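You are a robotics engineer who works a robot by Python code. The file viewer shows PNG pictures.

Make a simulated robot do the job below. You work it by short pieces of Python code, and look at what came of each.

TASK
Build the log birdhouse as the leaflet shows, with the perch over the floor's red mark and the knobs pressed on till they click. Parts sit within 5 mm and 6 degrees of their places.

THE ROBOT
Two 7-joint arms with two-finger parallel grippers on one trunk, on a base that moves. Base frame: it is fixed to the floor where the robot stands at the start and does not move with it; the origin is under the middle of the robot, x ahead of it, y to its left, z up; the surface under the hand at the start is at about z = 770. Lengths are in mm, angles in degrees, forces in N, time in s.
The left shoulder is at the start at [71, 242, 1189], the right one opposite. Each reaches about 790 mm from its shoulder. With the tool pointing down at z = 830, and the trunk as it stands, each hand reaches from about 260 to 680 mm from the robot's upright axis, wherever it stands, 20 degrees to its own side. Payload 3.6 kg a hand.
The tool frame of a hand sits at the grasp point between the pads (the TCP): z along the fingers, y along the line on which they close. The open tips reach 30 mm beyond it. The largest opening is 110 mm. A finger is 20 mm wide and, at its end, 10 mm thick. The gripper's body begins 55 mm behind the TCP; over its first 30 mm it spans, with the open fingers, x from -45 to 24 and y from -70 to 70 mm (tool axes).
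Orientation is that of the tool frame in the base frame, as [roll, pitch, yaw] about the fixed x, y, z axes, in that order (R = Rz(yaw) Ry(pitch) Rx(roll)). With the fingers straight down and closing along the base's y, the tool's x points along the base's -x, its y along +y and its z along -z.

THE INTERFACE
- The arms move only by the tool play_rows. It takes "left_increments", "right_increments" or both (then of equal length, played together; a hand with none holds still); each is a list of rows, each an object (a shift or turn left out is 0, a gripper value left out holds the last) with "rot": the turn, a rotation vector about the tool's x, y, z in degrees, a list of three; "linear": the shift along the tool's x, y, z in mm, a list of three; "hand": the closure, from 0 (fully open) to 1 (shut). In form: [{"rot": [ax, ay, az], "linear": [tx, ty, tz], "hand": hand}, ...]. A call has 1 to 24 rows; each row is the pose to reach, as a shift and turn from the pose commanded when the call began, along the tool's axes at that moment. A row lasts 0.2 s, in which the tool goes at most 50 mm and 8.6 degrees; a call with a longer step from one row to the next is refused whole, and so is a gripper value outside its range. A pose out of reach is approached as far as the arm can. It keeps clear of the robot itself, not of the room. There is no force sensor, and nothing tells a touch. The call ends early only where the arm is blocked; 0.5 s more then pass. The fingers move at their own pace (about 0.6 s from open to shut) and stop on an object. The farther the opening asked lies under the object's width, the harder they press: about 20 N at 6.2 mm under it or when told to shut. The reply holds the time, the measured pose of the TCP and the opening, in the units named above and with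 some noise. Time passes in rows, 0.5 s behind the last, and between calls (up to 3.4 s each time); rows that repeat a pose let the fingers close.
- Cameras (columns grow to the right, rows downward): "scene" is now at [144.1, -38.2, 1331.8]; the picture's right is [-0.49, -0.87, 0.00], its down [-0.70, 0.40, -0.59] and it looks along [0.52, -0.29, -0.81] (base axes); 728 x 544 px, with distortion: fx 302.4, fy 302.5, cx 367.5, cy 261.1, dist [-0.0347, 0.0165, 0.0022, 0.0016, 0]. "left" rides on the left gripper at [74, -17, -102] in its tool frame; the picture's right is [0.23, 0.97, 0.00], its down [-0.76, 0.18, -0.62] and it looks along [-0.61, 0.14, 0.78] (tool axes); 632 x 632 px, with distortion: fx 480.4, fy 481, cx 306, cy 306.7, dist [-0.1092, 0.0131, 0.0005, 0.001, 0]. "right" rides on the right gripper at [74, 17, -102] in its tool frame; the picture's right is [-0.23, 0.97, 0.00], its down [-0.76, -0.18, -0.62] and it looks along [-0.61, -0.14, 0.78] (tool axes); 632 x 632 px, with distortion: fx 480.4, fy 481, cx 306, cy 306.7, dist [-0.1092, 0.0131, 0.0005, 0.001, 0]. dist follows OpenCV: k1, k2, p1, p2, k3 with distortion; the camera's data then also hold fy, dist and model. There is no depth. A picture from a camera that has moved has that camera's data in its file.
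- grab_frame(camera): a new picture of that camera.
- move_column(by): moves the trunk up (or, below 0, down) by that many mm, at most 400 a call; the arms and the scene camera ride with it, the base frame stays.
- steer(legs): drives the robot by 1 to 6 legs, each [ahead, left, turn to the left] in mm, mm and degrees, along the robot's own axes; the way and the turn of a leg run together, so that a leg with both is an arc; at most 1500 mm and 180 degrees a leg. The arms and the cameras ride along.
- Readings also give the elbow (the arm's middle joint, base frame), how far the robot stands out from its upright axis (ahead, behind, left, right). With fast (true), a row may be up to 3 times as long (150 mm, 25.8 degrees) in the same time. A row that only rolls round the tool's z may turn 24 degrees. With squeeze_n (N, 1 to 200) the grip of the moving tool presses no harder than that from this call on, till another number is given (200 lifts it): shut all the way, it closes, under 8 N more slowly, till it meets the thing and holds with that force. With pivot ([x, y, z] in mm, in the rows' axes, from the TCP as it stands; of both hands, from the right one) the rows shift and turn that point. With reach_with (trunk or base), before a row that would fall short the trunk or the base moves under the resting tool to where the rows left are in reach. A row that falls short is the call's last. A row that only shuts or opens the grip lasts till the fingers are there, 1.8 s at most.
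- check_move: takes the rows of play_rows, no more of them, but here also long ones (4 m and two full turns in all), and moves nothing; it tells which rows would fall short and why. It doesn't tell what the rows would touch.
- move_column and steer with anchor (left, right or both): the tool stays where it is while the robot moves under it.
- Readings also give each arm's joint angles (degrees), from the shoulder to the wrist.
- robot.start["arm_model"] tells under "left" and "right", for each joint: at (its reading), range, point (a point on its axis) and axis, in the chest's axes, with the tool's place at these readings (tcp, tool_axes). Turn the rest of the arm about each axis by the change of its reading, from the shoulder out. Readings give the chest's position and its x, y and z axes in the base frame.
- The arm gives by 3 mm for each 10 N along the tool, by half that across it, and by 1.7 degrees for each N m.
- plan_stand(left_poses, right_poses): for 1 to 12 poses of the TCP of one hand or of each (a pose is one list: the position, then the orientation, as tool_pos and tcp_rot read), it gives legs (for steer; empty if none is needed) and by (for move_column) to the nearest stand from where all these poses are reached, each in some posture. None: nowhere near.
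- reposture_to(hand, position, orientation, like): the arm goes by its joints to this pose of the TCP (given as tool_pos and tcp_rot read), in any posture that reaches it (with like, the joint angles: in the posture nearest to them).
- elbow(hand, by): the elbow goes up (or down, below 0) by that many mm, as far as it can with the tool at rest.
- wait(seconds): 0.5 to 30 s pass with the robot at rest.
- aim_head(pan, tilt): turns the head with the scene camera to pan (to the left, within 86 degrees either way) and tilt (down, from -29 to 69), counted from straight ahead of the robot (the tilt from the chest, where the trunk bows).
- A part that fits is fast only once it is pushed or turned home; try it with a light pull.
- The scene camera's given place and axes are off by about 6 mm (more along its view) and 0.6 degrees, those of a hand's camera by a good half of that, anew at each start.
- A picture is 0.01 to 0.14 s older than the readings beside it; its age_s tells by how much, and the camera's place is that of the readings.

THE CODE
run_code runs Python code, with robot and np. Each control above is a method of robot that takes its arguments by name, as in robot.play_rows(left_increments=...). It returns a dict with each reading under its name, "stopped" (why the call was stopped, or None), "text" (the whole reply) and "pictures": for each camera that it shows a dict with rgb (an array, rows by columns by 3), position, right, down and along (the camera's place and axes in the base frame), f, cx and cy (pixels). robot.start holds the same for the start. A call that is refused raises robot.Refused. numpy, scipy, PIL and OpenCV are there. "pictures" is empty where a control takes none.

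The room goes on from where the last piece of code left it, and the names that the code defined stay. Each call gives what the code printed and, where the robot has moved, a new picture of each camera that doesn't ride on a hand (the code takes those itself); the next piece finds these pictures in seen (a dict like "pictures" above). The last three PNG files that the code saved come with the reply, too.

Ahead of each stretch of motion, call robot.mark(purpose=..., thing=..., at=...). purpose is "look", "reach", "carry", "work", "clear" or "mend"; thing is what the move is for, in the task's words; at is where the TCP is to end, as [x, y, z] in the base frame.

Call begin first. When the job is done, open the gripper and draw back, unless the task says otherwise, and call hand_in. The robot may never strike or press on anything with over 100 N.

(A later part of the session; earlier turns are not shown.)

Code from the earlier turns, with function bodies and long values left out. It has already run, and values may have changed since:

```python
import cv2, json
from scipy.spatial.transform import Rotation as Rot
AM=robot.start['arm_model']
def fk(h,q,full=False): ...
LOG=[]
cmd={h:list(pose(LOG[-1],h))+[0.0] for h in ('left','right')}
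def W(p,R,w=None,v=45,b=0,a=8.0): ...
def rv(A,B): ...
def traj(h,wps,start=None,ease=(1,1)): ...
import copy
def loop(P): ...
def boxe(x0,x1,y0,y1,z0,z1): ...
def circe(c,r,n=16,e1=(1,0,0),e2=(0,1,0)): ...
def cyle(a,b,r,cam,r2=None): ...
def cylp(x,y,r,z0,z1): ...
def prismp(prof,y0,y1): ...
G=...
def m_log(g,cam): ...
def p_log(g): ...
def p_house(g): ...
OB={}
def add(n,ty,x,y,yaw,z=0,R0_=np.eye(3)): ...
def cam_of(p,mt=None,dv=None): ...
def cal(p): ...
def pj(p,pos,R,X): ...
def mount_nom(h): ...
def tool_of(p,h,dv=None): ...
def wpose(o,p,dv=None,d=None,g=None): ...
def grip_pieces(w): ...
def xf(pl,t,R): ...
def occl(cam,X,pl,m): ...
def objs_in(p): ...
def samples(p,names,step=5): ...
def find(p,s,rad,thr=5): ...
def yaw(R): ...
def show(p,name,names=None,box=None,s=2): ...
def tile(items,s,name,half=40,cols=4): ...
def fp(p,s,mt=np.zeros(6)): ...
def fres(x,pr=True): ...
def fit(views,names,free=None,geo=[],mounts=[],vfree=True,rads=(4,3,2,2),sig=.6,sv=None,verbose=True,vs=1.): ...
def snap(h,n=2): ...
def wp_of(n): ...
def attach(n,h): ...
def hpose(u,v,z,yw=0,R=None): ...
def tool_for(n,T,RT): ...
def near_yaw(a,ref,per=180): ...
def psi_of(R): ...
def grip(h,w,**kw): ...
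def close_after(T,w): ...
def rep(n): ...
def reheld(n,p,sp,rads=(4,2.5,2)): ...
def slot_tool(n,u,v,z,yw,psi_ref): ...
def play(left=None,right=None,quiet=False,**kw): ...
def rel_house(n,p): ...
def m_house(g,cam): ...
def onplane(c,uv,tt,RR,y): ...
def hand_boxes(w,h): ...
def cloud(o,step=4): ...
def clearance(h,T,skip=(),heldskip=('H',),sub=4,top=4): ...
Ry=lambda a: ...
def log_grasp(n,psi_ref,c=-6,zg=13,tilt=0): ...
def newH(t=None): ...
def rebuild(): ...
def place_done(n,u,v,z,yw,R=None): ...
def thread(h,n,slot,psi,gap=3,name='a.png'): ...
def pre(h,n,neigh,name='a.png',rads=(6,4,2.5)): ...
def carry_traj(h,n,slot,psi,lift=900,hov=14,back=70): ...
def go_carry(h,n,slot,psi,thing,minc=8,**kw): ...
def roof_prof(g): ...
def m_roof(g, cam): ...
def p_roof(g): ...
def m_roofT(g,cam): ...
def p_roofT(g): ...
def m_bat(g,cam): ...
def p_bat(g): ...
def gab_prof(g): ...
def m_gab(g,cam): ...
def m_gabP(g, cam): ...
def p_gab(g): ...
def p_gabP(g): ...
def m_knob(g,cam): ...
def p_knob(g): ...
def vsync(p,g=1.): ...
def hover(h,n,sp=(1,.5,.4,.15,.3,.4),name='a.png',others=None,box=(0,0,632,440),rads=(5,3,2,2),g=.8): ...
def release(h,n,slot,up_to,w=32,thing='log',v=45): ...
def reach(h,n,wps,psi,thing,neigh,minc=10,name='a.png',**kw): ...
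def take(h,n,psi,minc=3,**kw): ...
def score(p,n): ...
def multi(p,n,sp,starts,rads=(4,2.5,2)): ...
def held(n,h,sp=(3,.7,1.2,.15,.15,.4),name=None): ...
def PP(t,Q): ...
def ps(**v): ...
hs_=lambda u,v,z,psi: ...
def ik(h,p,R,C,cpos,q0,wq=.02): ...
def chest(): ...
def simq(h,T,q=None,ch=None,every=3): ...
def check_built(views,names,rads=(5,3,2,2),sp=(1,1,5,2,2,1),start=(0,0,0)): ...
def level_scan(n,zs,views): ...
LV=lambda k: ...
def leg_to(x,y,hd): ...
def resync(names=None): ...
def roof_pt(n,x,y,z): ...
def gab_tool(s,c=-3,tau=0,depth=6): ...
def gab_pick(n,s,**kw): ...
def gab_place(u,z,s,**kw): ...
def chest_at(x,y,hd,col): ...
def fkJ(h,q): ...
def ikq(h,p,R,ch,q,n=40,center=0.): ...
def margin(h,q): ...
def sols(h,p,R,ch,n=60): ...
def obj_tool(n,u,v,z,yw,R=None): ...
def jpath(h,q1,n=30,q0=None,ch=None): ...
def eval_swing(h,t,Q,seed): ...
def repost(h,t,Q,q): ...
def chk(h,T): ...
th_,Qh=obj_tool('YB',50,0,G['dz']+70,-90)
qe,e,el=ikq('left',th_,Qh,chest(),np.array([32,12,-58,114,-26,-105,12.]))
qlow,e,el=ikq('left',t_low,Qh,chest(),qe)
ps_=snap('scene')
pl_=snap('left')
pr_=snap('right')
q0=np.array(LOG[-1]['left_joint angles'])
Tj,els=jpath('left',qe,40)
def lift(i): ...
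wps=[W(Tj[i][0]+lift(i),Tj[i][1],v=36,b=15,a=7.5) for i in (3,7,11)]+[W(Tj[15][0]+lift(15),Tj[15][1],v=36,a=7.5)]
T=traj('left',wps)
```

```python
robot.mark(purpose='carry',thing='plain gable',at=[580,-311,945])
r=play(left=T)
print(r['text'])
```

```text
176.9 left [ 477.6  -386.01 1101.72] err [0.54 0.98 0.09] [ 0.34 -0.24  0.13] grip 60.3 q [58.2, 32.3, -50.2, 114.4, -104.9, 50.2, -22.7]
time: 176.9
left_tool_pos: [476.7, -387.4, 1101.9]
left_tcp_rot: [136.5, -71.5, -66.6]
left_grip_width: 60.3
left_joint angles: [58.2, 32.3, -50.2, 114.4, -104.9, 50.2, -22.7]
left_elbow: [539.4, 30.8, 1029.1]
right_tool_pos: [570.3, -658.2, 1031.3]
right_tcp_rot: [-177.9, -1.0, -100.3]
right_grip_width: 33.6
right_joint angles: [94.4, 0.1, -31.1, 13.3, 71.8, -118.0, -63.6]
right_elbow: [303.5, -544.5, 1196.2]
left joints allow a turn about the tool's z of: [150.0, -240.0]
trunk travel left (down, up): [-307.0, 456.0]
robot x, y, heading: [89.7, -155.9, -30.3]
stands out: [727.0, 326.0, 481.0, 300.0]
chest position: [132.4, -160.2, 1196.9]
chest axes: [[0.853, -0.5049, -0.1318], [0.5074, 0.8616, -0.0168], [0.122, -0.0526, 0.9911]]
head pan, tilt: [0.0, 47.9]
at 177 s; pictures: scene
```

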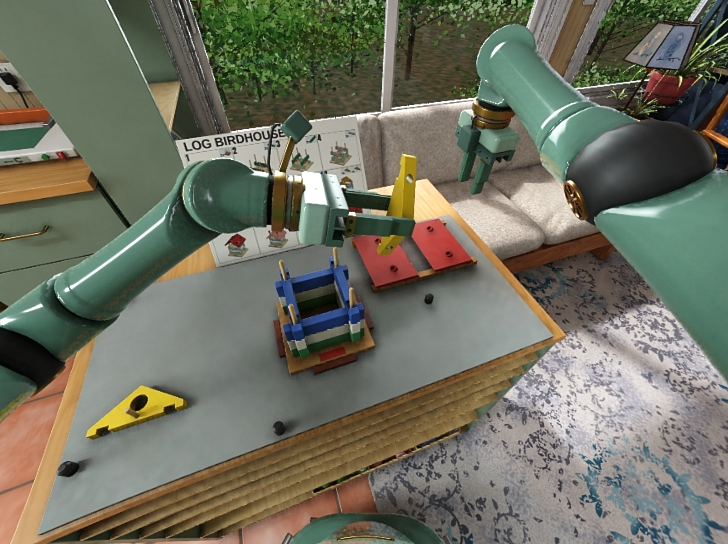

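```python
np.set_printoptions(precision=1,suppress=True,linewidth=170)
for zz in (70,50,35):
    t_,Q_=obj_tool('YB',50,0,G['dz']+zz,-90)
    q_,T_=eval_swing('left',t_,Q_,qe)
t_,Q_=obj_tool('YB',50,0,G['dz']+50,-90); q_,T_=eval_swing('left',t_,Q_,qe)
for i in range(2,30,3): print(T_[i][0],T_[i][1][:,2]*100)
np.set_printoptions(precision=2,suppress=True,linewidth=170)
```

```text
[  35.   10.  -56.  116.  -23. -108.    5.] 0.2 elbow [421. -17. 921.] min elbow z 921.0 dev 106 minz 1044 [('H', (42.2, 'body', 29)), ('B4', (85.8, 'body', 29)), ('B3', (86.1, 'body', 29)), ('table', (196.1, '', 29))]
[  34.   11.  -57.  114.  -24. -107.    8.] 0.0 elbow [418.  -9. 917.] min elbow z 917.0 dev 97 minz 1024 [('H', (22.3, 'body', 29)), ('B4', (65.8, 'body', 29)), ('B3', (66.1, 'body', 29)), ('B1', (81.8, 'body', 29))]
[  33.   12.  -58.  112.  -26. -106.   10.] 0.0 elbow [415.  -4. 915.] min elbow z 915.0 dev 90 minz 1009 [('H', (19.3, 'body', 29)), ('B4', (50.8, 'body', 29)), ('B3', (51.1, 'body', 29)), ('B1', (66.8, 'body', 29))]
[  34.   11.  -57.  114.  -24. -107.    8.] 0.0 elbow [418.  -9. 917.] min elbow z 917.0 dev 97 minz 1024 [('H', (22.3, 'body', 29)), ('B4', (65.8, 'body', 29)), ('B3', (66.1, 'body', 29)), ('B1', (81.8, 'body', 29))]
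[ 466.2 -402.2 1129.7] [-34.6 -93.8   0.4]
[ 468.1 -410.1 1155.6] [-27.  -93.7  22.3]
[ 480.8 -411.7 1175. ] [-13.2 -90.5  40.4]
[ 501.8 -408.1 1184.2] [  5.4 -84.9  52.5]
[ 527.5 -400.1 1180.5] [ 26.8 -77.4  57.4]
[ 552.9 -388.4 1163.8] [ 48.5 -68.1  54.8]
[ 573.5 -373.3 1135.7] [ 67.9 -57.4  45.7]
[ 585.9 -355.1 1099.9] [ 83.2 -45.4  31.9]
[ 588.1 -334.1 1061. ] [ 93.4 -32.1  15.8]
[ 580.2 -311.2 1024.1] [ 98.4 -18.    0.1]
at 177 s; pictures: none, as the robot has not moved
```

```python
t_,Q_=obj_tool('YB',50,0,G['dz']+60,-90); q_,T_=eval_swing('left',t_,Q_,qe)
try:
    r=repost('left',t_,Q_,q_)
except robot.Refused as e: print('refused',e)
```

```text
[  34.   11.  -57.  115.  -24. -108.    6.] 0.1 elbow [420. -12. 919.] min elbow z 919.0 dev 101 minz 1034 [('H', (32.2, 'body', 29)), ('B4', (75.8, 'body', 29)), ('B3', (76.1, 'body', 29)), ('B1', (91.8, 'body', 29))]
refused it found no way there; nothing moved
at 177 s; pictures: scene
```

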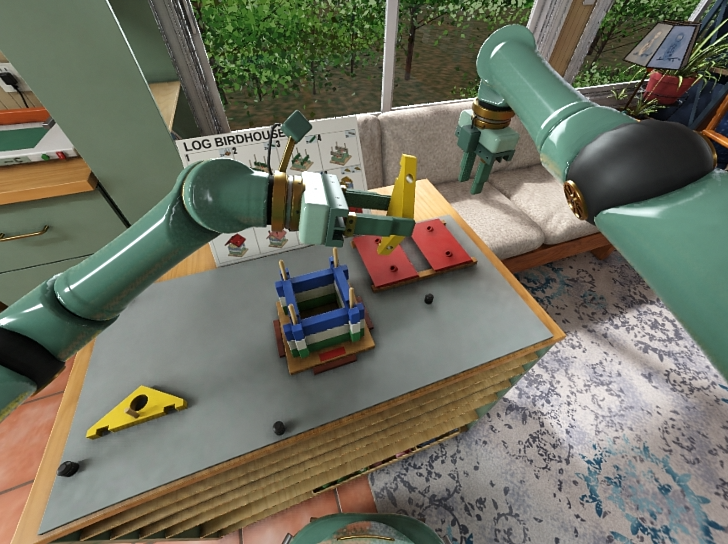

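```python
np.set_printoptions(precision=0,suppress=True,linewidth=170)
C_,cp_=chest()
for q in (np.array(LOG[-1]['left_joint angles']),qe,qlow,np.array([39,16,-66,112,87,116,123.])):
    P,A,pt=fk('left',q,True); print(q,(pt@C_.T+cp_)[[2,3,4,5,6]].tolist() and np.round(pt@C_.T+cp_)[[1,3,4,5,6]].tolist(),C_@P+cp_)
simq('left',T_)
np.set_printoptions(precision=2,suppress=True,linewidth=170)
```

```text
[  58.   32.  -50.  114. -105.   50.  -23.] [[272.0, 39.0, 1190.0], [539.0, 49.0, 1028.0], [558.0, -41.0, 1057.0], [544.0, -215.0, 1145.0], [524.0, -265.0, 1133.0]] [ 475. -387. 1102.]
[  35.   10.  -56.  116.  -23. -108.    5.] [[272.0, 39.0, 1190.0], [421.0, -17.0, 921.0], [421.0, -110.0, 945.0], [393.0, -277.0, 1044.0], [448.0, -287.0, 1044.0]] [ 580. -311. 1044.]
[  30.   13.  -61.  104.  -31. -102.   19.] [[272.0, 39.0, 1190.0], [405.0, 10.0, 908.0], [410.0, -87.0, 903.0], [393.0, -277.0, 946.0], [448.0, -287.0, 946.0]] [ 580. -311.  946.]
[ 39.  16. -66. 112.  87. 116. 123.] [[272.0, 39.0, 1190.0], [447.0, 0.0, 934.0], [440.0, -96.0, 941.0], [392.0, -275.0, 1004.0], [446.0, -285.0, 1003.0]] [ 579. -309. 1002.]
2 [ 466. -402. 1131.] [  51.   27.  -45.  114. -102.   41.  -21.] 0.0 elbow [517.  32. 995.]
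5 [ 467. -410. 1159.] [  45.   21.  -40.  115. -100.   32.  -19.] 0.0 elbow [488.  14. 965.]
8 [ 479. -411. 1180.] [  39.   14.  -36.  115. -100.   23.  -15.] 0.0 elbow [454.  -5. 940.]
11 [ 500. -407. 1190.] [  32.    6.  -31.  115. -107.   17.   -6.] 0.0 elbow [410. -28. 917.]
14 [ 526. -398. 1188.] [  24.   -6.  -24.  115. -118.   16.   -0.] 0.0 elbow [344. -62. 903.]
17 [ 552. -387. 1172.] [  17.  -19.  -18.  115. -128.   16.    2.] 0.0 elbow [ 275. -100.  909.]
20 [ 573. -372. 1145.] [  13.  -21.  -17.  114. -162.    7.   41.] 8.5 elbow [257. -97. 909.]
23 [ 585. -354. 1109.] [   9.  -21.  -14.  113. -162.    3.   45.] 33.3 elbow [239. -86. 905.]
26 [ 588. -333. 1071.] [   3.  -21.  -12.  114. -162.    0.   47.] 57.4 elbow [216. -71. 902.]
29 [ 580. -311. 1034.] [  6. -21. -27. 115. -64. -54. -32.] 0.0 elbow [222. -82. 906.]
at 177 s; pictures: none, as the robot has not moved
```

```python
import time
def track(h,T,q,ch,Wt=np.ones(7),lam=4.,sub=2):
    C,cp=ch; lo,hi=np.array(AM[h]['range']).T; q=np.array(q,float); Q=[];E=[];EL=[]
    for p,R,g in T:
        pc=C.T@(p-cp); Rc_=C.T@R
        for it in range(12):
            P,A,J,pt=fkJ(h,q); e=np.r_[pc-P,200*cv2.Rodrigues(Rc_@A.T)[0].ravel()]; ne=np.linalg.norm(e)
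            if ne<.5: break
            JW=J*Wt; dq=np.degrees(Wt*(JW.T@np.linalg.solve(JW@JW.T+lam**2*np.eye(6),e))); dq*=min(1,8/np.abs(dq).max())
            q=np.clip(q+dq,lo+2,hi-2)
        Q.append(q.copy());E.append(ne);EL.append(C@pt[3]+cp)
    return np.array(Q),np.array(E),np.array(EL)
ch=chest(); q0=np.array(LOG[-1]['left_joint angles'])
tF,QF=obj_tool('YB',50,0,G['dz']+40,-90)
def fkw(h,q,ch): P,A,_,_=fkJ(h,q); return ch[0]@P+ch[1],ch[0]@A
def seg(h,qa,qb,ch,n): return [fkw(h,qa+(qb-qa)*f,ch)+(cmd[h][2],) for f in np.linspace(0,1,n+1)[1:]]
def lin(a,b,n): return [(a[0]+(b[0]-a[0])*f,a[1]@Rot.from_rotvec(rv(a[1],b[1])*f).as_matrix(),cmd['left'][2]) for f in np.linspace(0,1,n+1)[1:]]
def cost_rows(T,s):
    c=0;prev=s
    for x in T: c+=max(np.linalg.norm(x[0]-prev[0])/40,np.degrees(np.linalg.norm(rv(prev[1],x[1])))/8); prev=x
    return c
t0=time.time(); res=[]
s0=fkw('left',q0,ch)
for j5 in (-85,-70,-55,-40):
  for j6a in (40,25):
    for j7 in (-23,-45,-65):
      for f in (0,.25):
        qa=q0+(qe-q0)*f*np.array([1,1,1,1,0,0,0]); qa[4:]=[j5,j6a,j7]
        qb=q0+(qe-q0)*(f+.2)*np.array([1,1,1,1,0,0,0]); qb[4:]=[j5+5,-30,j7]
        T=seg('left',q0,qa,ch,6)+seg('left',qa,qb,ch,10); T+=lin(T[-1],(tF,QF),14)
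        Q,E,EL=track('left',T,q0,ch)
        res.append((cost_rows(T,s0),j5,j6a,j7,f,E.max(),Q[-1].round(),EL[:,2].min().round(),max(x[0][2] for x in T).round()))
print(time.time()-t0)
for r_ in sorted(res,key=lambda x:x[0]): print(round(r_[0],1),r_[1:5],round(r_[5],1),*r_[6:])
```

```text
7.982666254043579
19.2 (-70, 25, -23, 0) 162.2 [  -6.  -21.   -1.  117. -162.    4.   12.] 902.0 1241.0
19.3 (-85, 25, -23, 0.25) 157.3 [  -6.  -21.   -4.  117.  -36.   -4. -110.] 897.0 1219.0
19.4 (-85, 25, -23, 0) 157.1 [  -6.  -21.   -4.  117.  -39.   -4. -107.] 899.0 1254.0
19.6 (-70, 25, -23, 0.25) 162.7 [  -6.  -21.   -2.  117. -162.    4.   12.] 898.0 1204.0
19.6 (-55, 25, -45, 0) 163.4 [  -6.  -21.   -1.  117. -162.    4.   12.] 902.0 1225.0
19.8 (-70, 25, -45, 0.25) 28.9 [  4. -21. -26. 113. -68. -50. -29.] 896.0 1204.0
19.8 (-55, 25, -23, 0) 160.9 [  -6.  -21.   -1.  117. -162.    5.   13.] 902.0 1225.0
19.9 (-55, 25, -45, 0.25) 162.2 [  -6.  -21.   -1.  117. -162.    5.   13.] 900.0 1187.0
20.0 (-70, 25, -45, 0) 35.2 [  4. -21. -26. 113. -68. -50. -29.] 901.0 1241.0
20.1 (-40, 25, -45, 0) 162.4 [  -6.  -21.   -1.  117. -162.    5.   12.] 902.0 1218.0
20.5 (-85, 40, -23, 0) 157.1 [  -6.  -21.   -4.  117.  -39.   -4. -107.] 899.0 1254.0
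20.5 (-55, 25, -23, 0.25) 159.8 [  -6.  -21.   -1.  118. -162.    5.   13.] 901.0 1187.0
20.7 (-85, 25, -45, 0.25) 165.0 [  -6.  -21.   -2.  117.    7.   -3. -155.] 901.0 1219.0
20.7 (-40, 25, -45, 0.25) 161.1 [  -6.  -21.   -1.  117. -162.    5.   13.] 900.0 1190.0
20.8 (-40, 25, -65, 0) 164.5 [  -6.  -21.   -1.  117. -162.    4.   12.] 902.0 1218.0
20.9 (-40, 25, -23, 0) 159.4 [  -6.  -21.   -1.  118. -162.    6.   13.] 901.0 1218.0
20.9 (-85, 40, -23, 0.25) 157.3 [  -6.  -21.   -4.  117.  -36.   -4. -110.] 897.0 1219.0
21.0 (-40, 25, -65, 0.25) 163.1 [  -6.  -21.   -1.  117. -162.    5.   12.] 900.0 1190.0
21.0 (-55, 25, -65, 0.25) 186.2 [  -6.  -21.    2.  117. -128.    8.  -28.] 899.0 1187.0
21.1 (-70, 40, -23, 0) 162.1 [  -6.  -21.   -1.  117. -162.    5.   13.] 902.0 1241.0
21.3 (-70, 40, -45, 0) 38.6 [  4. -21. -26. 113. -68. -50. -29.] 901.0 1241.0
21.3 (-55, 25, -65, 0) 179.7 [  -6.  -21.    0.  117. -134.    6.  -20.] 902.0 1225.0
21.5 (-70, 40, -45, 0.25) 30.4 [  4. -21. -26. 113. -68. -50. -29.] 896.0 1204.0
21.5 (-55, 40, -45, 0) 163.4 [  -6.  -21.   -1.  117. -162.    4.   12.] 902.0 1225.0
21.6 (-85, 25, -45, 0) 165.0 [  -6.  -21.   -2.  117.    5.   -3. -153.] 902.0 1254.0
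21.6 (-85, 40, -45, 0.25) 1.6 [  4. -21. -26. 113. -68. -50. -29.] 887.0 1219.0
21.7 (-70, 40, -23, 0.25) 162.3 [  -6.  -21.   -2.  117. -162.    4.   12.] 898.0 1204.0
21.9 (-40, 25, -23, 0.25) 158.3 [  -6.  -21.   -1.  118. -162.    6.   14.] 901.0 1190.0
22.0 (-55, 40, -23, 0) 160.9 [  -6.  -21.   -1.  117. -162.    5.   13.] 902.0 1225.0
22.0 (-70, 25, -65, 0.25) 5.4 [  4. -21. -26. 113. -68. -50. -29.] 893.0 1204.0
22.1 (-85, 40, -45, 0) 165.0 [  -6.  -21.   -2.  117.    5.   -3. -153.] 902.0 1254.0
22.1 (-55, 40, -45, 0.25) 162.2 [  -6.  -21.   -1.  117. -162.    5.   13.] 900.0 1186.0
22.3 (-40, 40, -45, 0) 162.4 [  -6.  -21.   -1.  117. -162.    5.   12.] 902.0 1214.0
22.8 (-70, 25, -65, 0) 5.6 [  4. -21. -26. 113. -68. -50. -29.] 897.0 1241.0
22.8 (-55, 40, -23, 0.25) 159.8 [  -6.  -21.   -1.  118. -162.    5.   13.] 900.0 1186.0
22.9 (-55, 40, -65, 0) 179.2 [  -6.  -21.    0.  117. -135.    6.  -19.] 902.0 1225.0
22.9 (-40, 40, -65, 0) 164.5 [  -6.  -21.   -1.  117. -162.    4.   12.] 902.0 1214.0
23.0 (-55, 40, -65, 0.25) 184.7 [  -6.  -21.    1.  117. -129.    7.  -27.] 899.0 1186.0
23.2 (-40, 40, -45, 0.25) 161.1 [  -6.  -21.   -1.  117. -162.    5.   13.] 900.0 1188.0
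23.2 (-40, 40, -23, 0) 159.4 [  -6.  -21.   -1.  118. -162.    6.   13.] 901.0 1214.0
23.4 (-70, 40, -65, 0.25) 5.7 [  4. -21. -26. 113. -68. -50. -29.] 893.0 1204.0
23.4 (-40, 40, -65, 0.25) 163.1 [  -6.  -21.   -1.  117. -162.    5.   12.] 900.0 1188.0
23.8 (-70, 40, -65, 0) 6.0 [  4. -21. -26. 113. -68. -50. -29.] 898.0 1241.0
23.9 (-85, 25, -65, 0.25) 0.7 [  4. -21. -26. 113. -68. -51. -28.] 888.0 1219.0
24.3 (-40, 40, -23, 0.25) 158.3 [  -6.  -21.   -1.  118. -162.    6.   14.] 900.0 1188.0
24.7 (-85, 40, -65, 0.25) 0.9 [  4. -21. -26. 113. -68. -50. -28.] 888.0 1219.0
25.1 (-85, 25, -65, 0) 167.4 [  -6.  -21.   -2.  117.   20.   -3. -168.] 902.0 1254.0
25.7 (-85, 40, -65, 0) 0.8 [  4. -21. -26. 113. -68. -50. -28.] 890.0 1254.0
at 177 s; pictures: none, as the robot has not moved
```

```python
def resamp(T,n):
    idx=np.unique(np.linspace(0,len(T)-1,n).round().astype(int)); return [T[i] for i in idx]
tL,QL=obj_tool('YB',50,0,138,-90)
sC=(cmd['left'][0],cmd['left'][1])
cands={}
cands['direct']=lin(sC,(tF,QF),16)
cands['Tjoint']=resamp(jpath('left',ikq('left',tF,QF,ch,qe)[0],30)[0],20)
for j5,j6a,j7,f in [(-85,40,-45,.25),(-70,25,-45,.25),(-70,25,-23,0),(-85,25,-65,.25),(-40,40,-45,.25)]:
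    qa=q0+(qe-q0)*f*np.array([1,1,1,1,0,0,0]); qa[4:]=[j5,j6a,j7]
    qb=q0+(qe-q0)*(f+.2)*np.array([1,1,1,1,0,0,0]); qb[4:]=[j5+5,-30,j7]
    T=seg('left',q0,qa,ch,4)+seg('left',qa,qb,ch,7); T+=lin(T[-1],(tF,QF),10); cands[(j5,j6a,j7,f)]=T
for k,T in cands.items():
    print(k,len(T),round(cost_rows(T,sC),1),chk('left',T+[(tL,QL,0)]))
```

```text
direct 16 16.0 every row is in reach
Tjoint 20 17.6 every row is in reach
(-85, 40, -45, 0.25) 21 21.6 every row is in reach
(-70, 25, -45, 0.25) 21 19.8 left hand would fall short: row 21 (row 21: the arm would meet the robot's body; short by 9.0 mm and 4.0 degrees; another posture of the arm reaches the last pose; with reach_with the robot looks for a place from which the rows are in reach)
(-70, 25, -23, 0) 21 19.2 every row is in reach
(-85, 25, -65, 0.25) 21 23.9 every row is in reach
(-40, 40, -45, 0.25) 21 23.1 every row is in reach
at 177 s; pictures: scene
```

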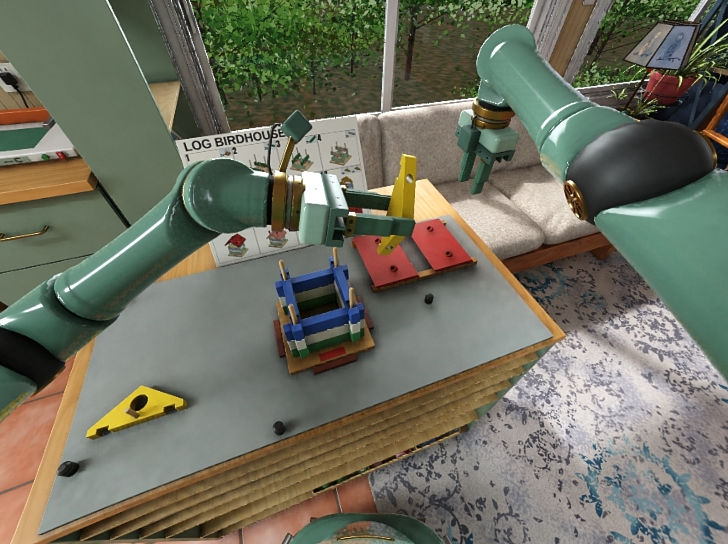

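```python
tH,QH=obj_tool('YB',50,0,G['dz']+22,-90)
T=traj('left',[W(tF+[0,0,8],QF,v=36,a=7.5,b=12),W(tH,QH,v=18)]); print(len(T),clearance('left',T,heldskip=())); print(chk('left',T+[(tL,QL,0)]))
Q,E,EL=track('left',T,q0,ch)
for i in range(0,len(T),2): print(i,T[i][0].round(),Q[i].round(),E[i].round(1),EL[i].round())
print(Q[-1])
```

```text
20 [('H', (14.2, 'cam', 19)), ('B4', (37.8, 'body', 19)), ('B3', (38.1, 'body', 19)), ('B1', (53.8, 'body', 19))]
every row is in reach
0 [ 480. -385. 1099.] [  55.   33.  -49.  115. -106.   47.  -20.] 0.4 [ 533.   56. 1018.]
2 [ 491. -376. 1091.] [  45.   33.  -44.  120. -117.   37.   -4.] 0.0 [504.  75. 984.]
4 [ 503. -368. 1082.] [  33.   28.  -37.  123. -134.   32.   11.] 0.0 [458.  77. 941.]
6 [ 515. -359. 1073.] [  20.   18.  -29.  125. -149.   31.   18.] 0.0 [390.  61. 901.]
8 [ 526. -351. 1064.] [  10.    6.  -24.  125. -160.   29.   22.] 0.0 [315.  30. 880.]
10 [ 538. -343. 1055.] [   2.  -11.  -18.  124. -162.   26.   16.] 0.6 [232. -22. 886.]
12 [ 549. -334. 1046.] [  -4.  -21.  -14.  123. -162.   20.   13.] 16.9 [183. -52. 904.]
14 [ 561. -326. 1037.] [  -8.  -21.  -11.  121. -162.   14.   15.] 68.7 [169. -42. 906.]
16 [ 572. -317. 1028.] [  -8.  -21.   -6.  120. -162.   10.   14.] 121.0 [167. -39. 905.]
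18 [ 580. -311. 1005.] [  -6.  -21.   -1.  116. -162.    3.   14.] 159.6 [177. -42. 903.]
[  -5.68  -21.     -0.63  114.95 -162.      1.38   14.33]
at 177 s; pictures: scene
```

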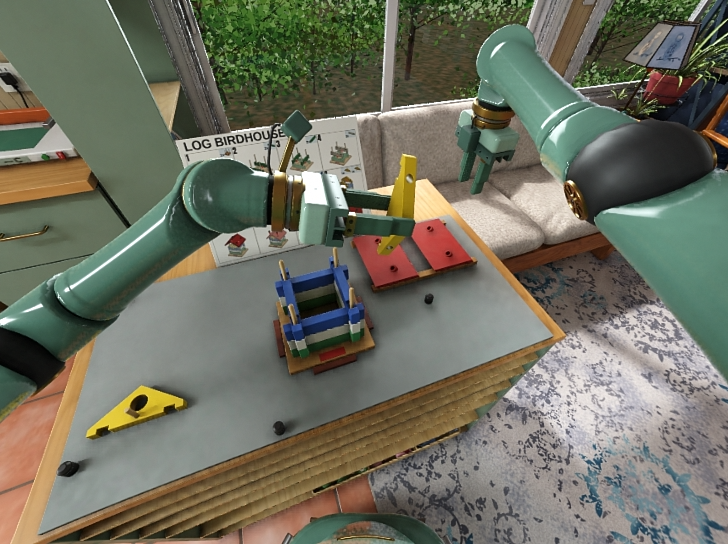

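```python
tH,QH=obj_tool('YB',50,0,G['dz']+45,-90)
T=traj('left',[W(tH,QH,v=36,a=7.0)]); print(len(T),clearance('left',T,heldskip=())); c=chk('left',T+[(tL,QL,0)]); print(c)
if 'every row' in c:
    r=play(left=T); print(r['text'])
```

```text
20 [('H', (18.0, 'body', 19)), ('B3', (50.3, 'body', 16)), ('B4', (51.5, 'body', 10)), ('B1', (63.6, 'body', 13))]
every row is in reach
182.8 left [ 582.15 -311.73 1019.01] err [ 1.92 -0.45 -0.13] [-0.06 -0.09  0.  ] grip 60.3 q [15.4, -4.5, -38.6, 113.3, -50.2, -76.2, -15.3]
time: 182.8
left_tool_pos: [581.0, -309.8, 1017.8]
left_tcp_rot: [89.9, 0.2, 79.7]
left_grip_width: 60.3
left_joint angles: [15.4, -4.5, -38.6, 113.3, -50.2, -76.2, -15.3]
left_elbow: [305.3, -52.6, 887.4]
right_tool_pos: [570.2, -658.0, 1031.4]
right_tcp_rot: [-178.0, -0.8, -100.3]
right_grip_width: 33.6
right_joint angles: [95.1, -0.2, -31.9, 11.7, 71.9, -116.9, -64.6]
right_elbow: [306.0, -544.8, 1199.0]
left joints allow a turn about the tool's z of: [250.0, -10.0]
trunk travel left (down, up): [-307.0, 456.0]
robot x, y, heading: [89.7, -155.9, -30.3]
stands out: [727.0, 326.0, 321.0, 300.0]
chest position: [132.3, -160.0, 1197.0]
chest axes: [[0.853, -0.505, -0.1316], [0.5074, 0.8616, -0.0169], [0.1219, -0.0524, 0.9912]]
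head pan, tilt: [0.0, 47.9]
at 183 s; pictures: scene
```

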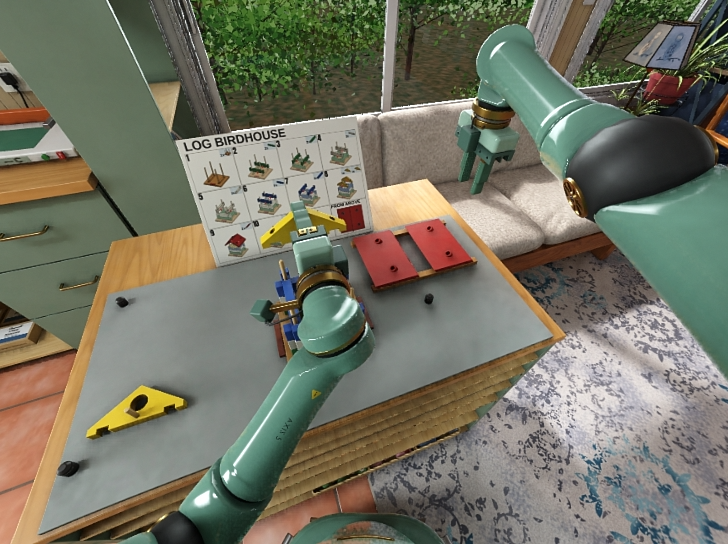

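```python
p=snap('left'); show(p,'a.png',s=2)
p2=snap('scene'); show(p2,'b.png',box=(220,170,400,380),s=6)
p3=snap('right'); show(p3,'c.png',s=1.5)
```

```text
at 183 s; pictures: a.png, b.png, c.png
```

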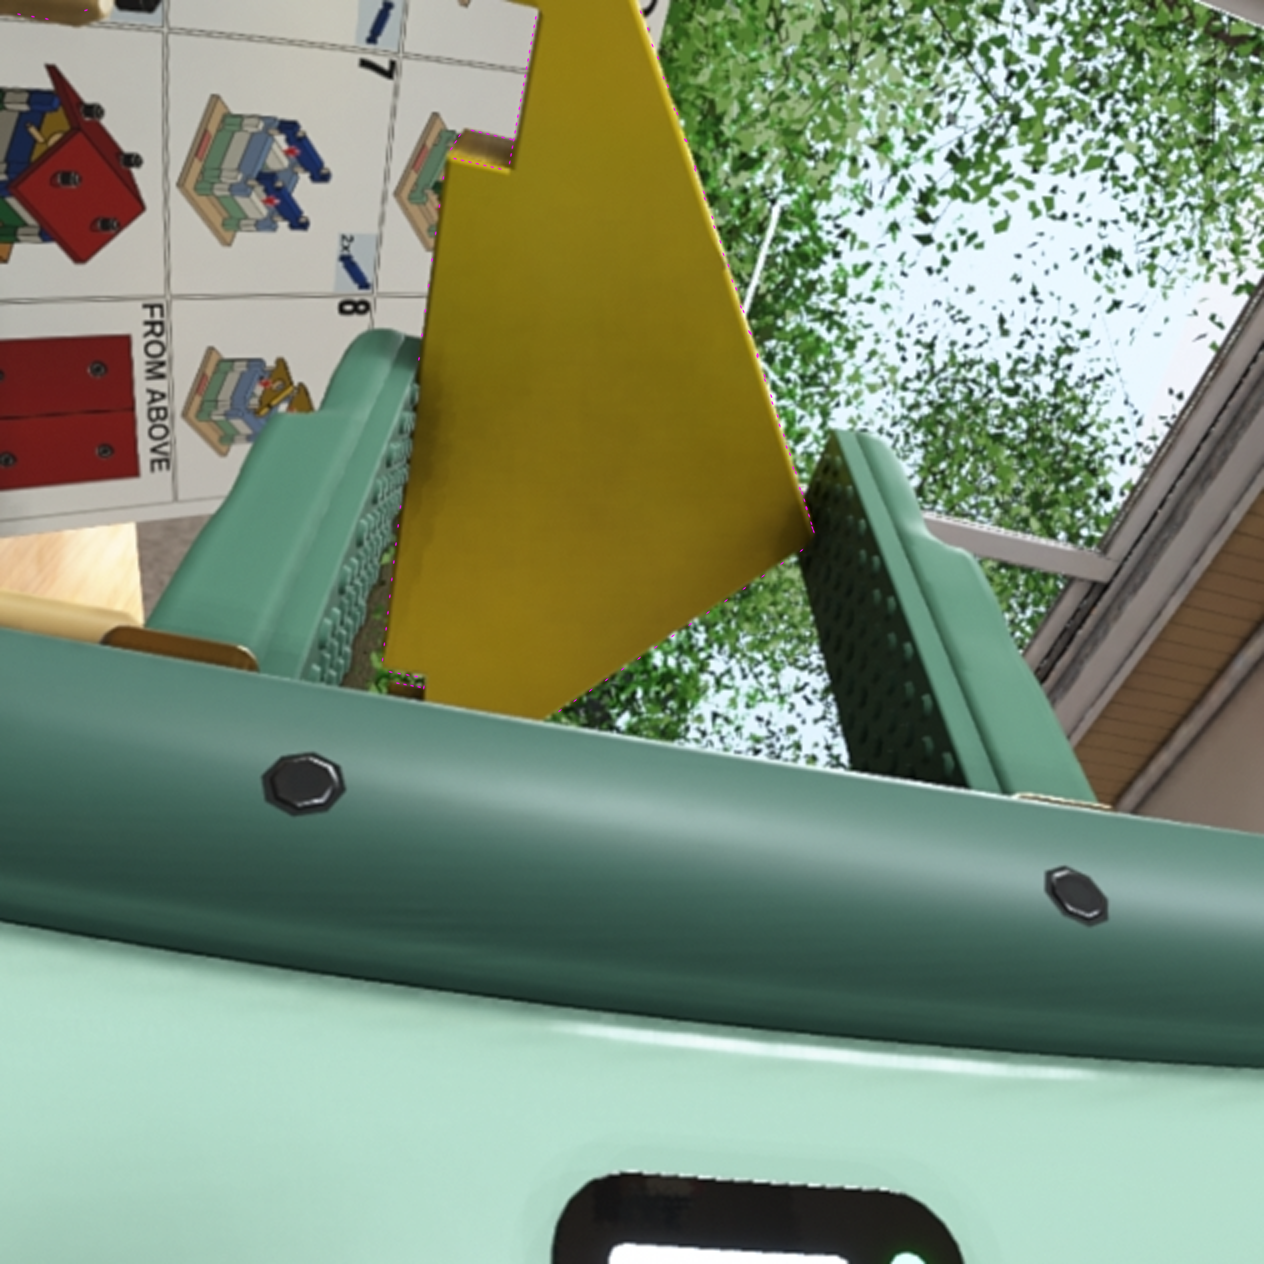

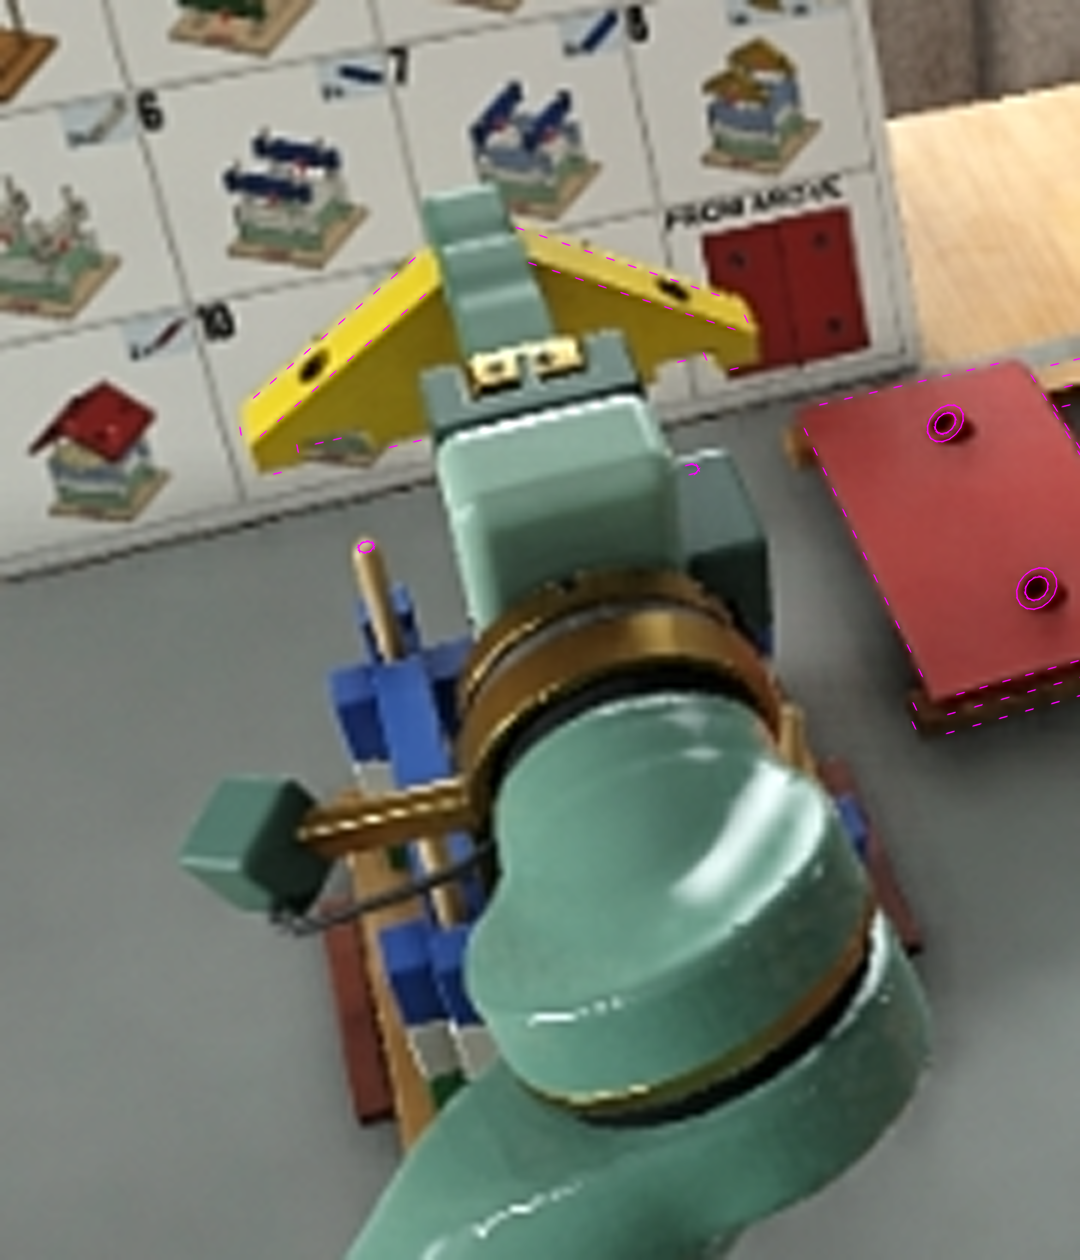

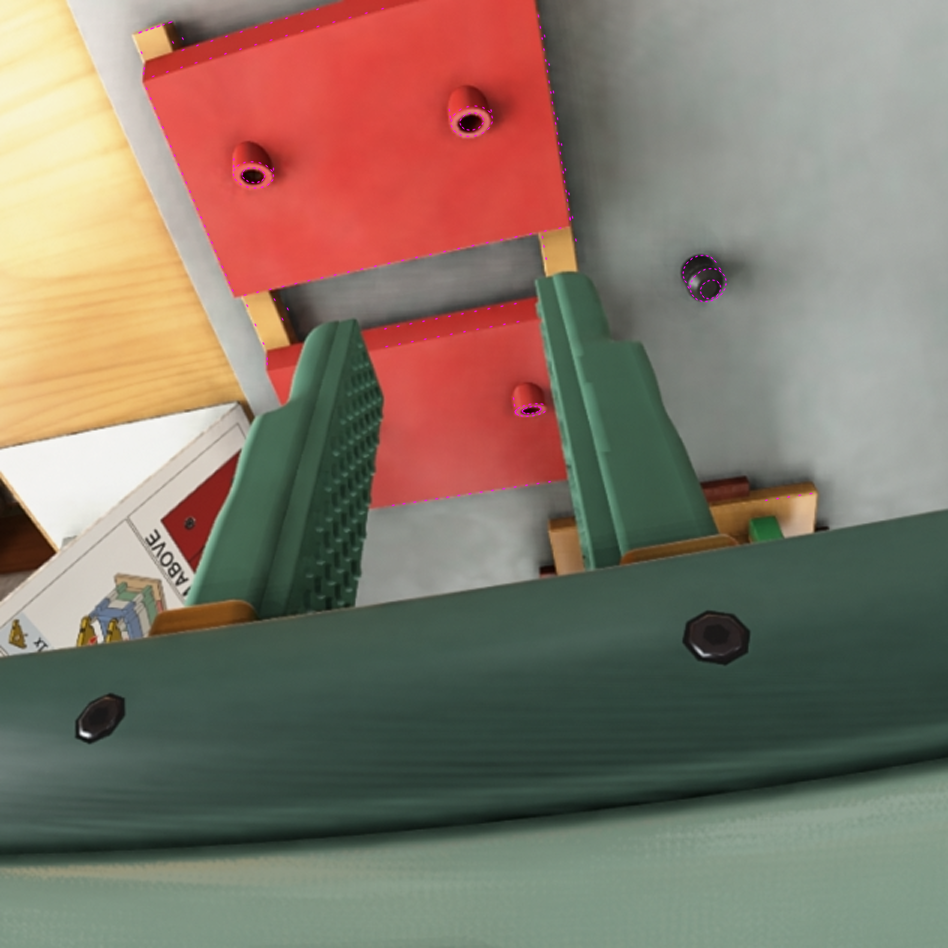

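```python
o=OB['YB']; o['t0']=o['t'].copy(); o['R0']=o['R'].copy(); o['sp']=[1,.7,1,.3,.4,.5]; p['objs']=dict(OB); fit([p],['YB'],vfree=False,rads=(3,2,2)); rep('YB')
pts=[tool_of(snap('left',1),'left') for i in range(4)]
tm=np.mean([x[0] for x in pts],0); print(tm,tm-cmd['left'][0],np.std([x[0] for x in pts],0))
cmd['left'][0]=cmd['left'][0]+.8*(tm-cmd['left'][0])
t1,Q1=obj_tool('YB',50,0,G['dz']+9,-90); T=traj('left',[W(t1,Q1,v=18)]); print(len(T),clearance('left',T))
T2=traj('left',[W(tL,QL,v=10)]); print(clearance('left',T2,top=6))
play(left=T)
p=snap('left'); show(p,'a.png',box=(0,0,632,440),s=2.3)
p2=snap('scene'); show(p2,'b.png',box=(220,190,400,380),s=6)
```

```text
n 114 med|r| 0.32 in 0.74
YB in hand [ -2.73 -30.44  25.58] [  89.81    0.25 -179.72] sd [0.11 0.07 0.3  0.25 0.25 0.09]
[ 582.15 -311.73 1019.01] [ 1.92 -0.45 -0.13] [0. 0. 0.]
4 [('H', (11.3, 'cam', 2)), ('B4', (24.4, 'body', 3)), ('B3', (24.8, 'body', 3)), ('B1', (40.4, 'body', 3))]
[('H', (3.8, 'box', 8)), ('B1', (4.1, 'body', 8)), ('B4', (8.0, 'cam', 8)), ('B3', (15.8, '*YB3', 8)), ('B2', (18.1, 'f4', 8)), ('W4', (20.0, 'body', 8))]
184.4 left [ 579.63 -311.06  982.74] err [-0.48  0.35 -0.24] [ 0.15 -0.06 -0.19] grip 60.3 q [13.6, -2.2, -39.6, 109.0, -53.8, -74.9, -7.8]
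at 184 s; pictures: scene, a.png, b.png
```

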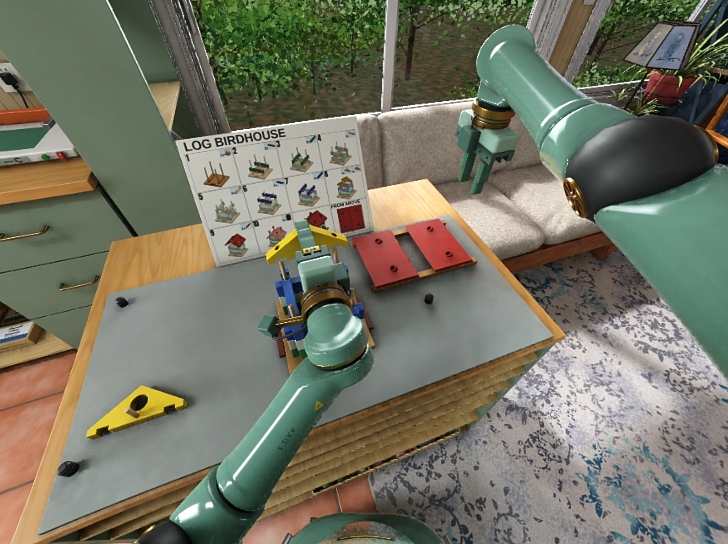

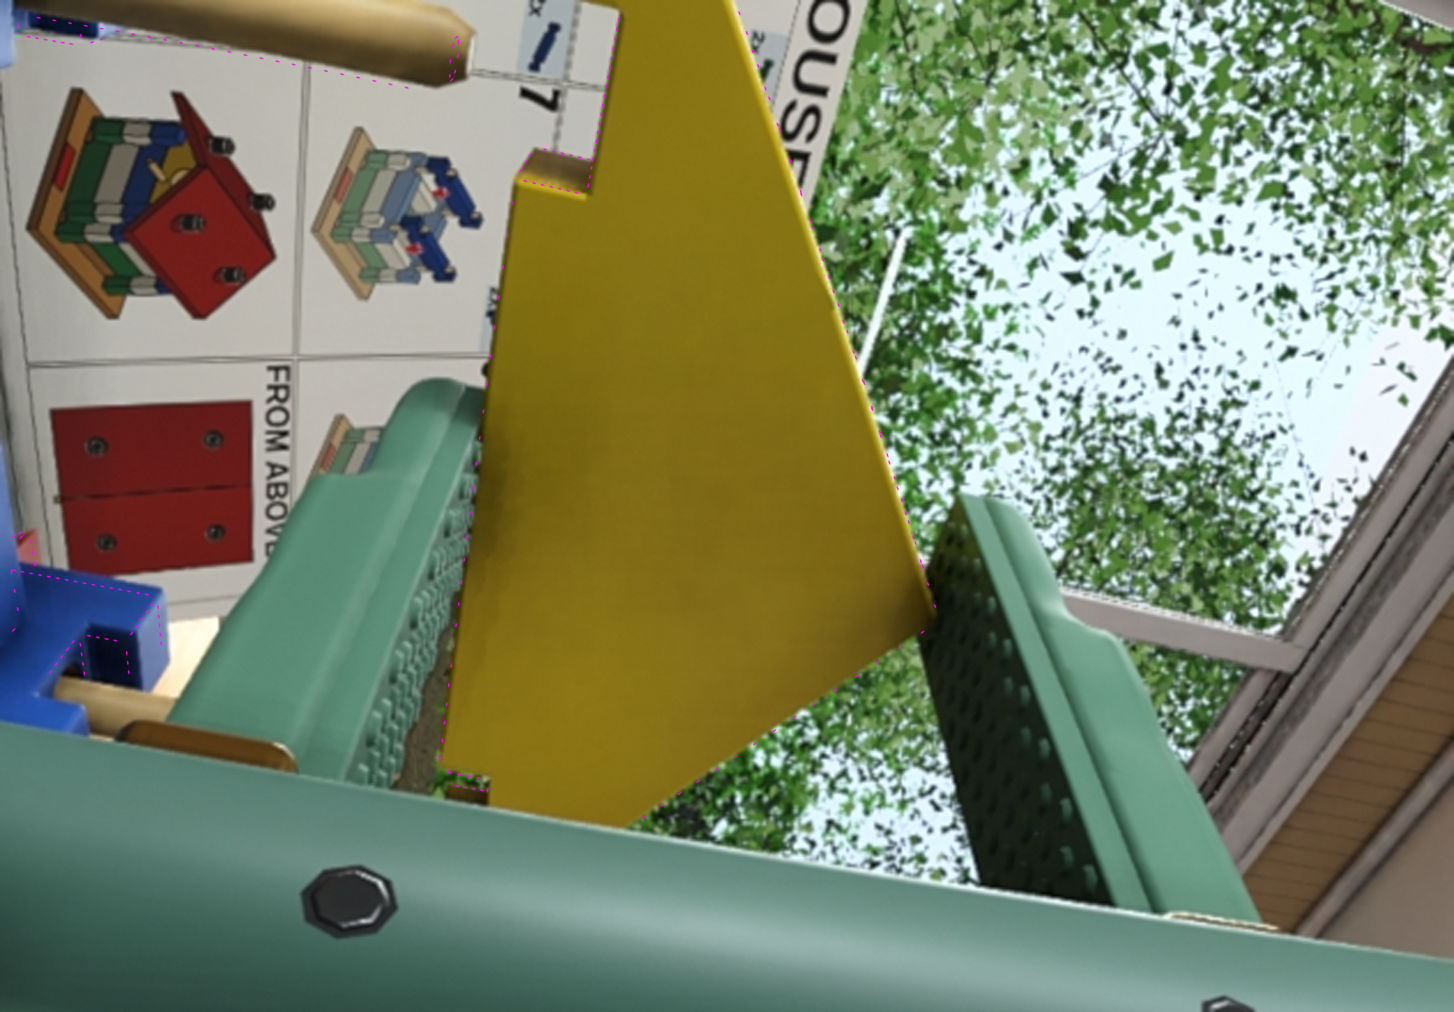

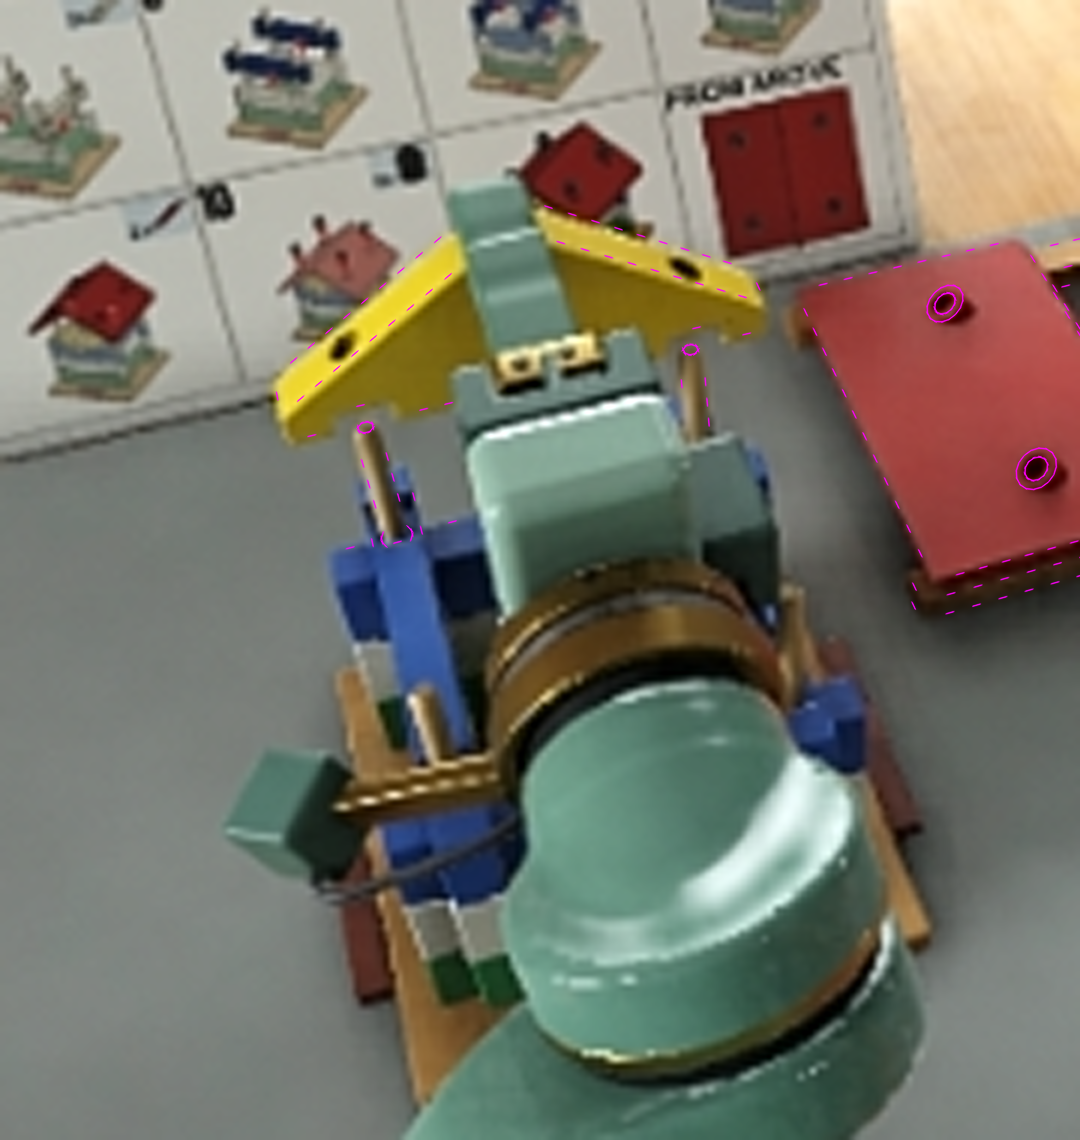

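```python
p=snap('left')
fit([p],['H','B1','B2','B3','B4'],free=[],rads=(8,5,3,2),verbose=2,vs=1.5)
print('rel',*rel_house('YB',p))
show(p,'a.png',box=(0,0,320,360),s=3.6)
p2=snap('scene'); fit([p2],['H','RA','RB','YF','B4','K2'],free=[],rads=(3,2,2),verbose=2)
ob=OB['YB']; oc=copy.deepcopy(ob); oc['t0']=oc['t'].copy(); oc['R0']=oc['R'].copy(); oc['sp']=[3,1,3,.3,1,.3]; p2['objs']['YB']=oc
fit([p2],['YB'],vfree=False,rads=(3,2,2)); t,R=wpose(oc,p2); T0,Q0=wp_of('H'); print('scene rel',Q0.T@(t-T0),Rot.from_matrix(Q0.T@R).as_euler('xyz',degrees=True),oc['sd'])
show(p2,'b.png',box=(250,210,370,320),s=9)
```

```text
n 95 med|r| 0.42 in 0.61
left 184.4 [-1.64  0.34 -0.63 -0.05  0.05 -0.09] [0.41 0.21 0.32 0.08 0.11 0.1 ]
rel [ 47.67   0.08 173.93] [ -0.01   0.1  -90.28]
n 316 med|r| 0.17 in 0.76
scene 184.4 [-0.01 -0.12 -0.21 -0.02  0.01 -0.01] [0.76 0.8  0.77 0.06 0.07 0.06]
n 37 med|r| 0.23 in 0.89
scene rel [ 47.76  -0.76 175.14] [  0.03   0.28 -90.03] [1.46 0.94 1.53 0.3  0.91 0.3 ]
at 184 s; pictures: a.png, b.png
```

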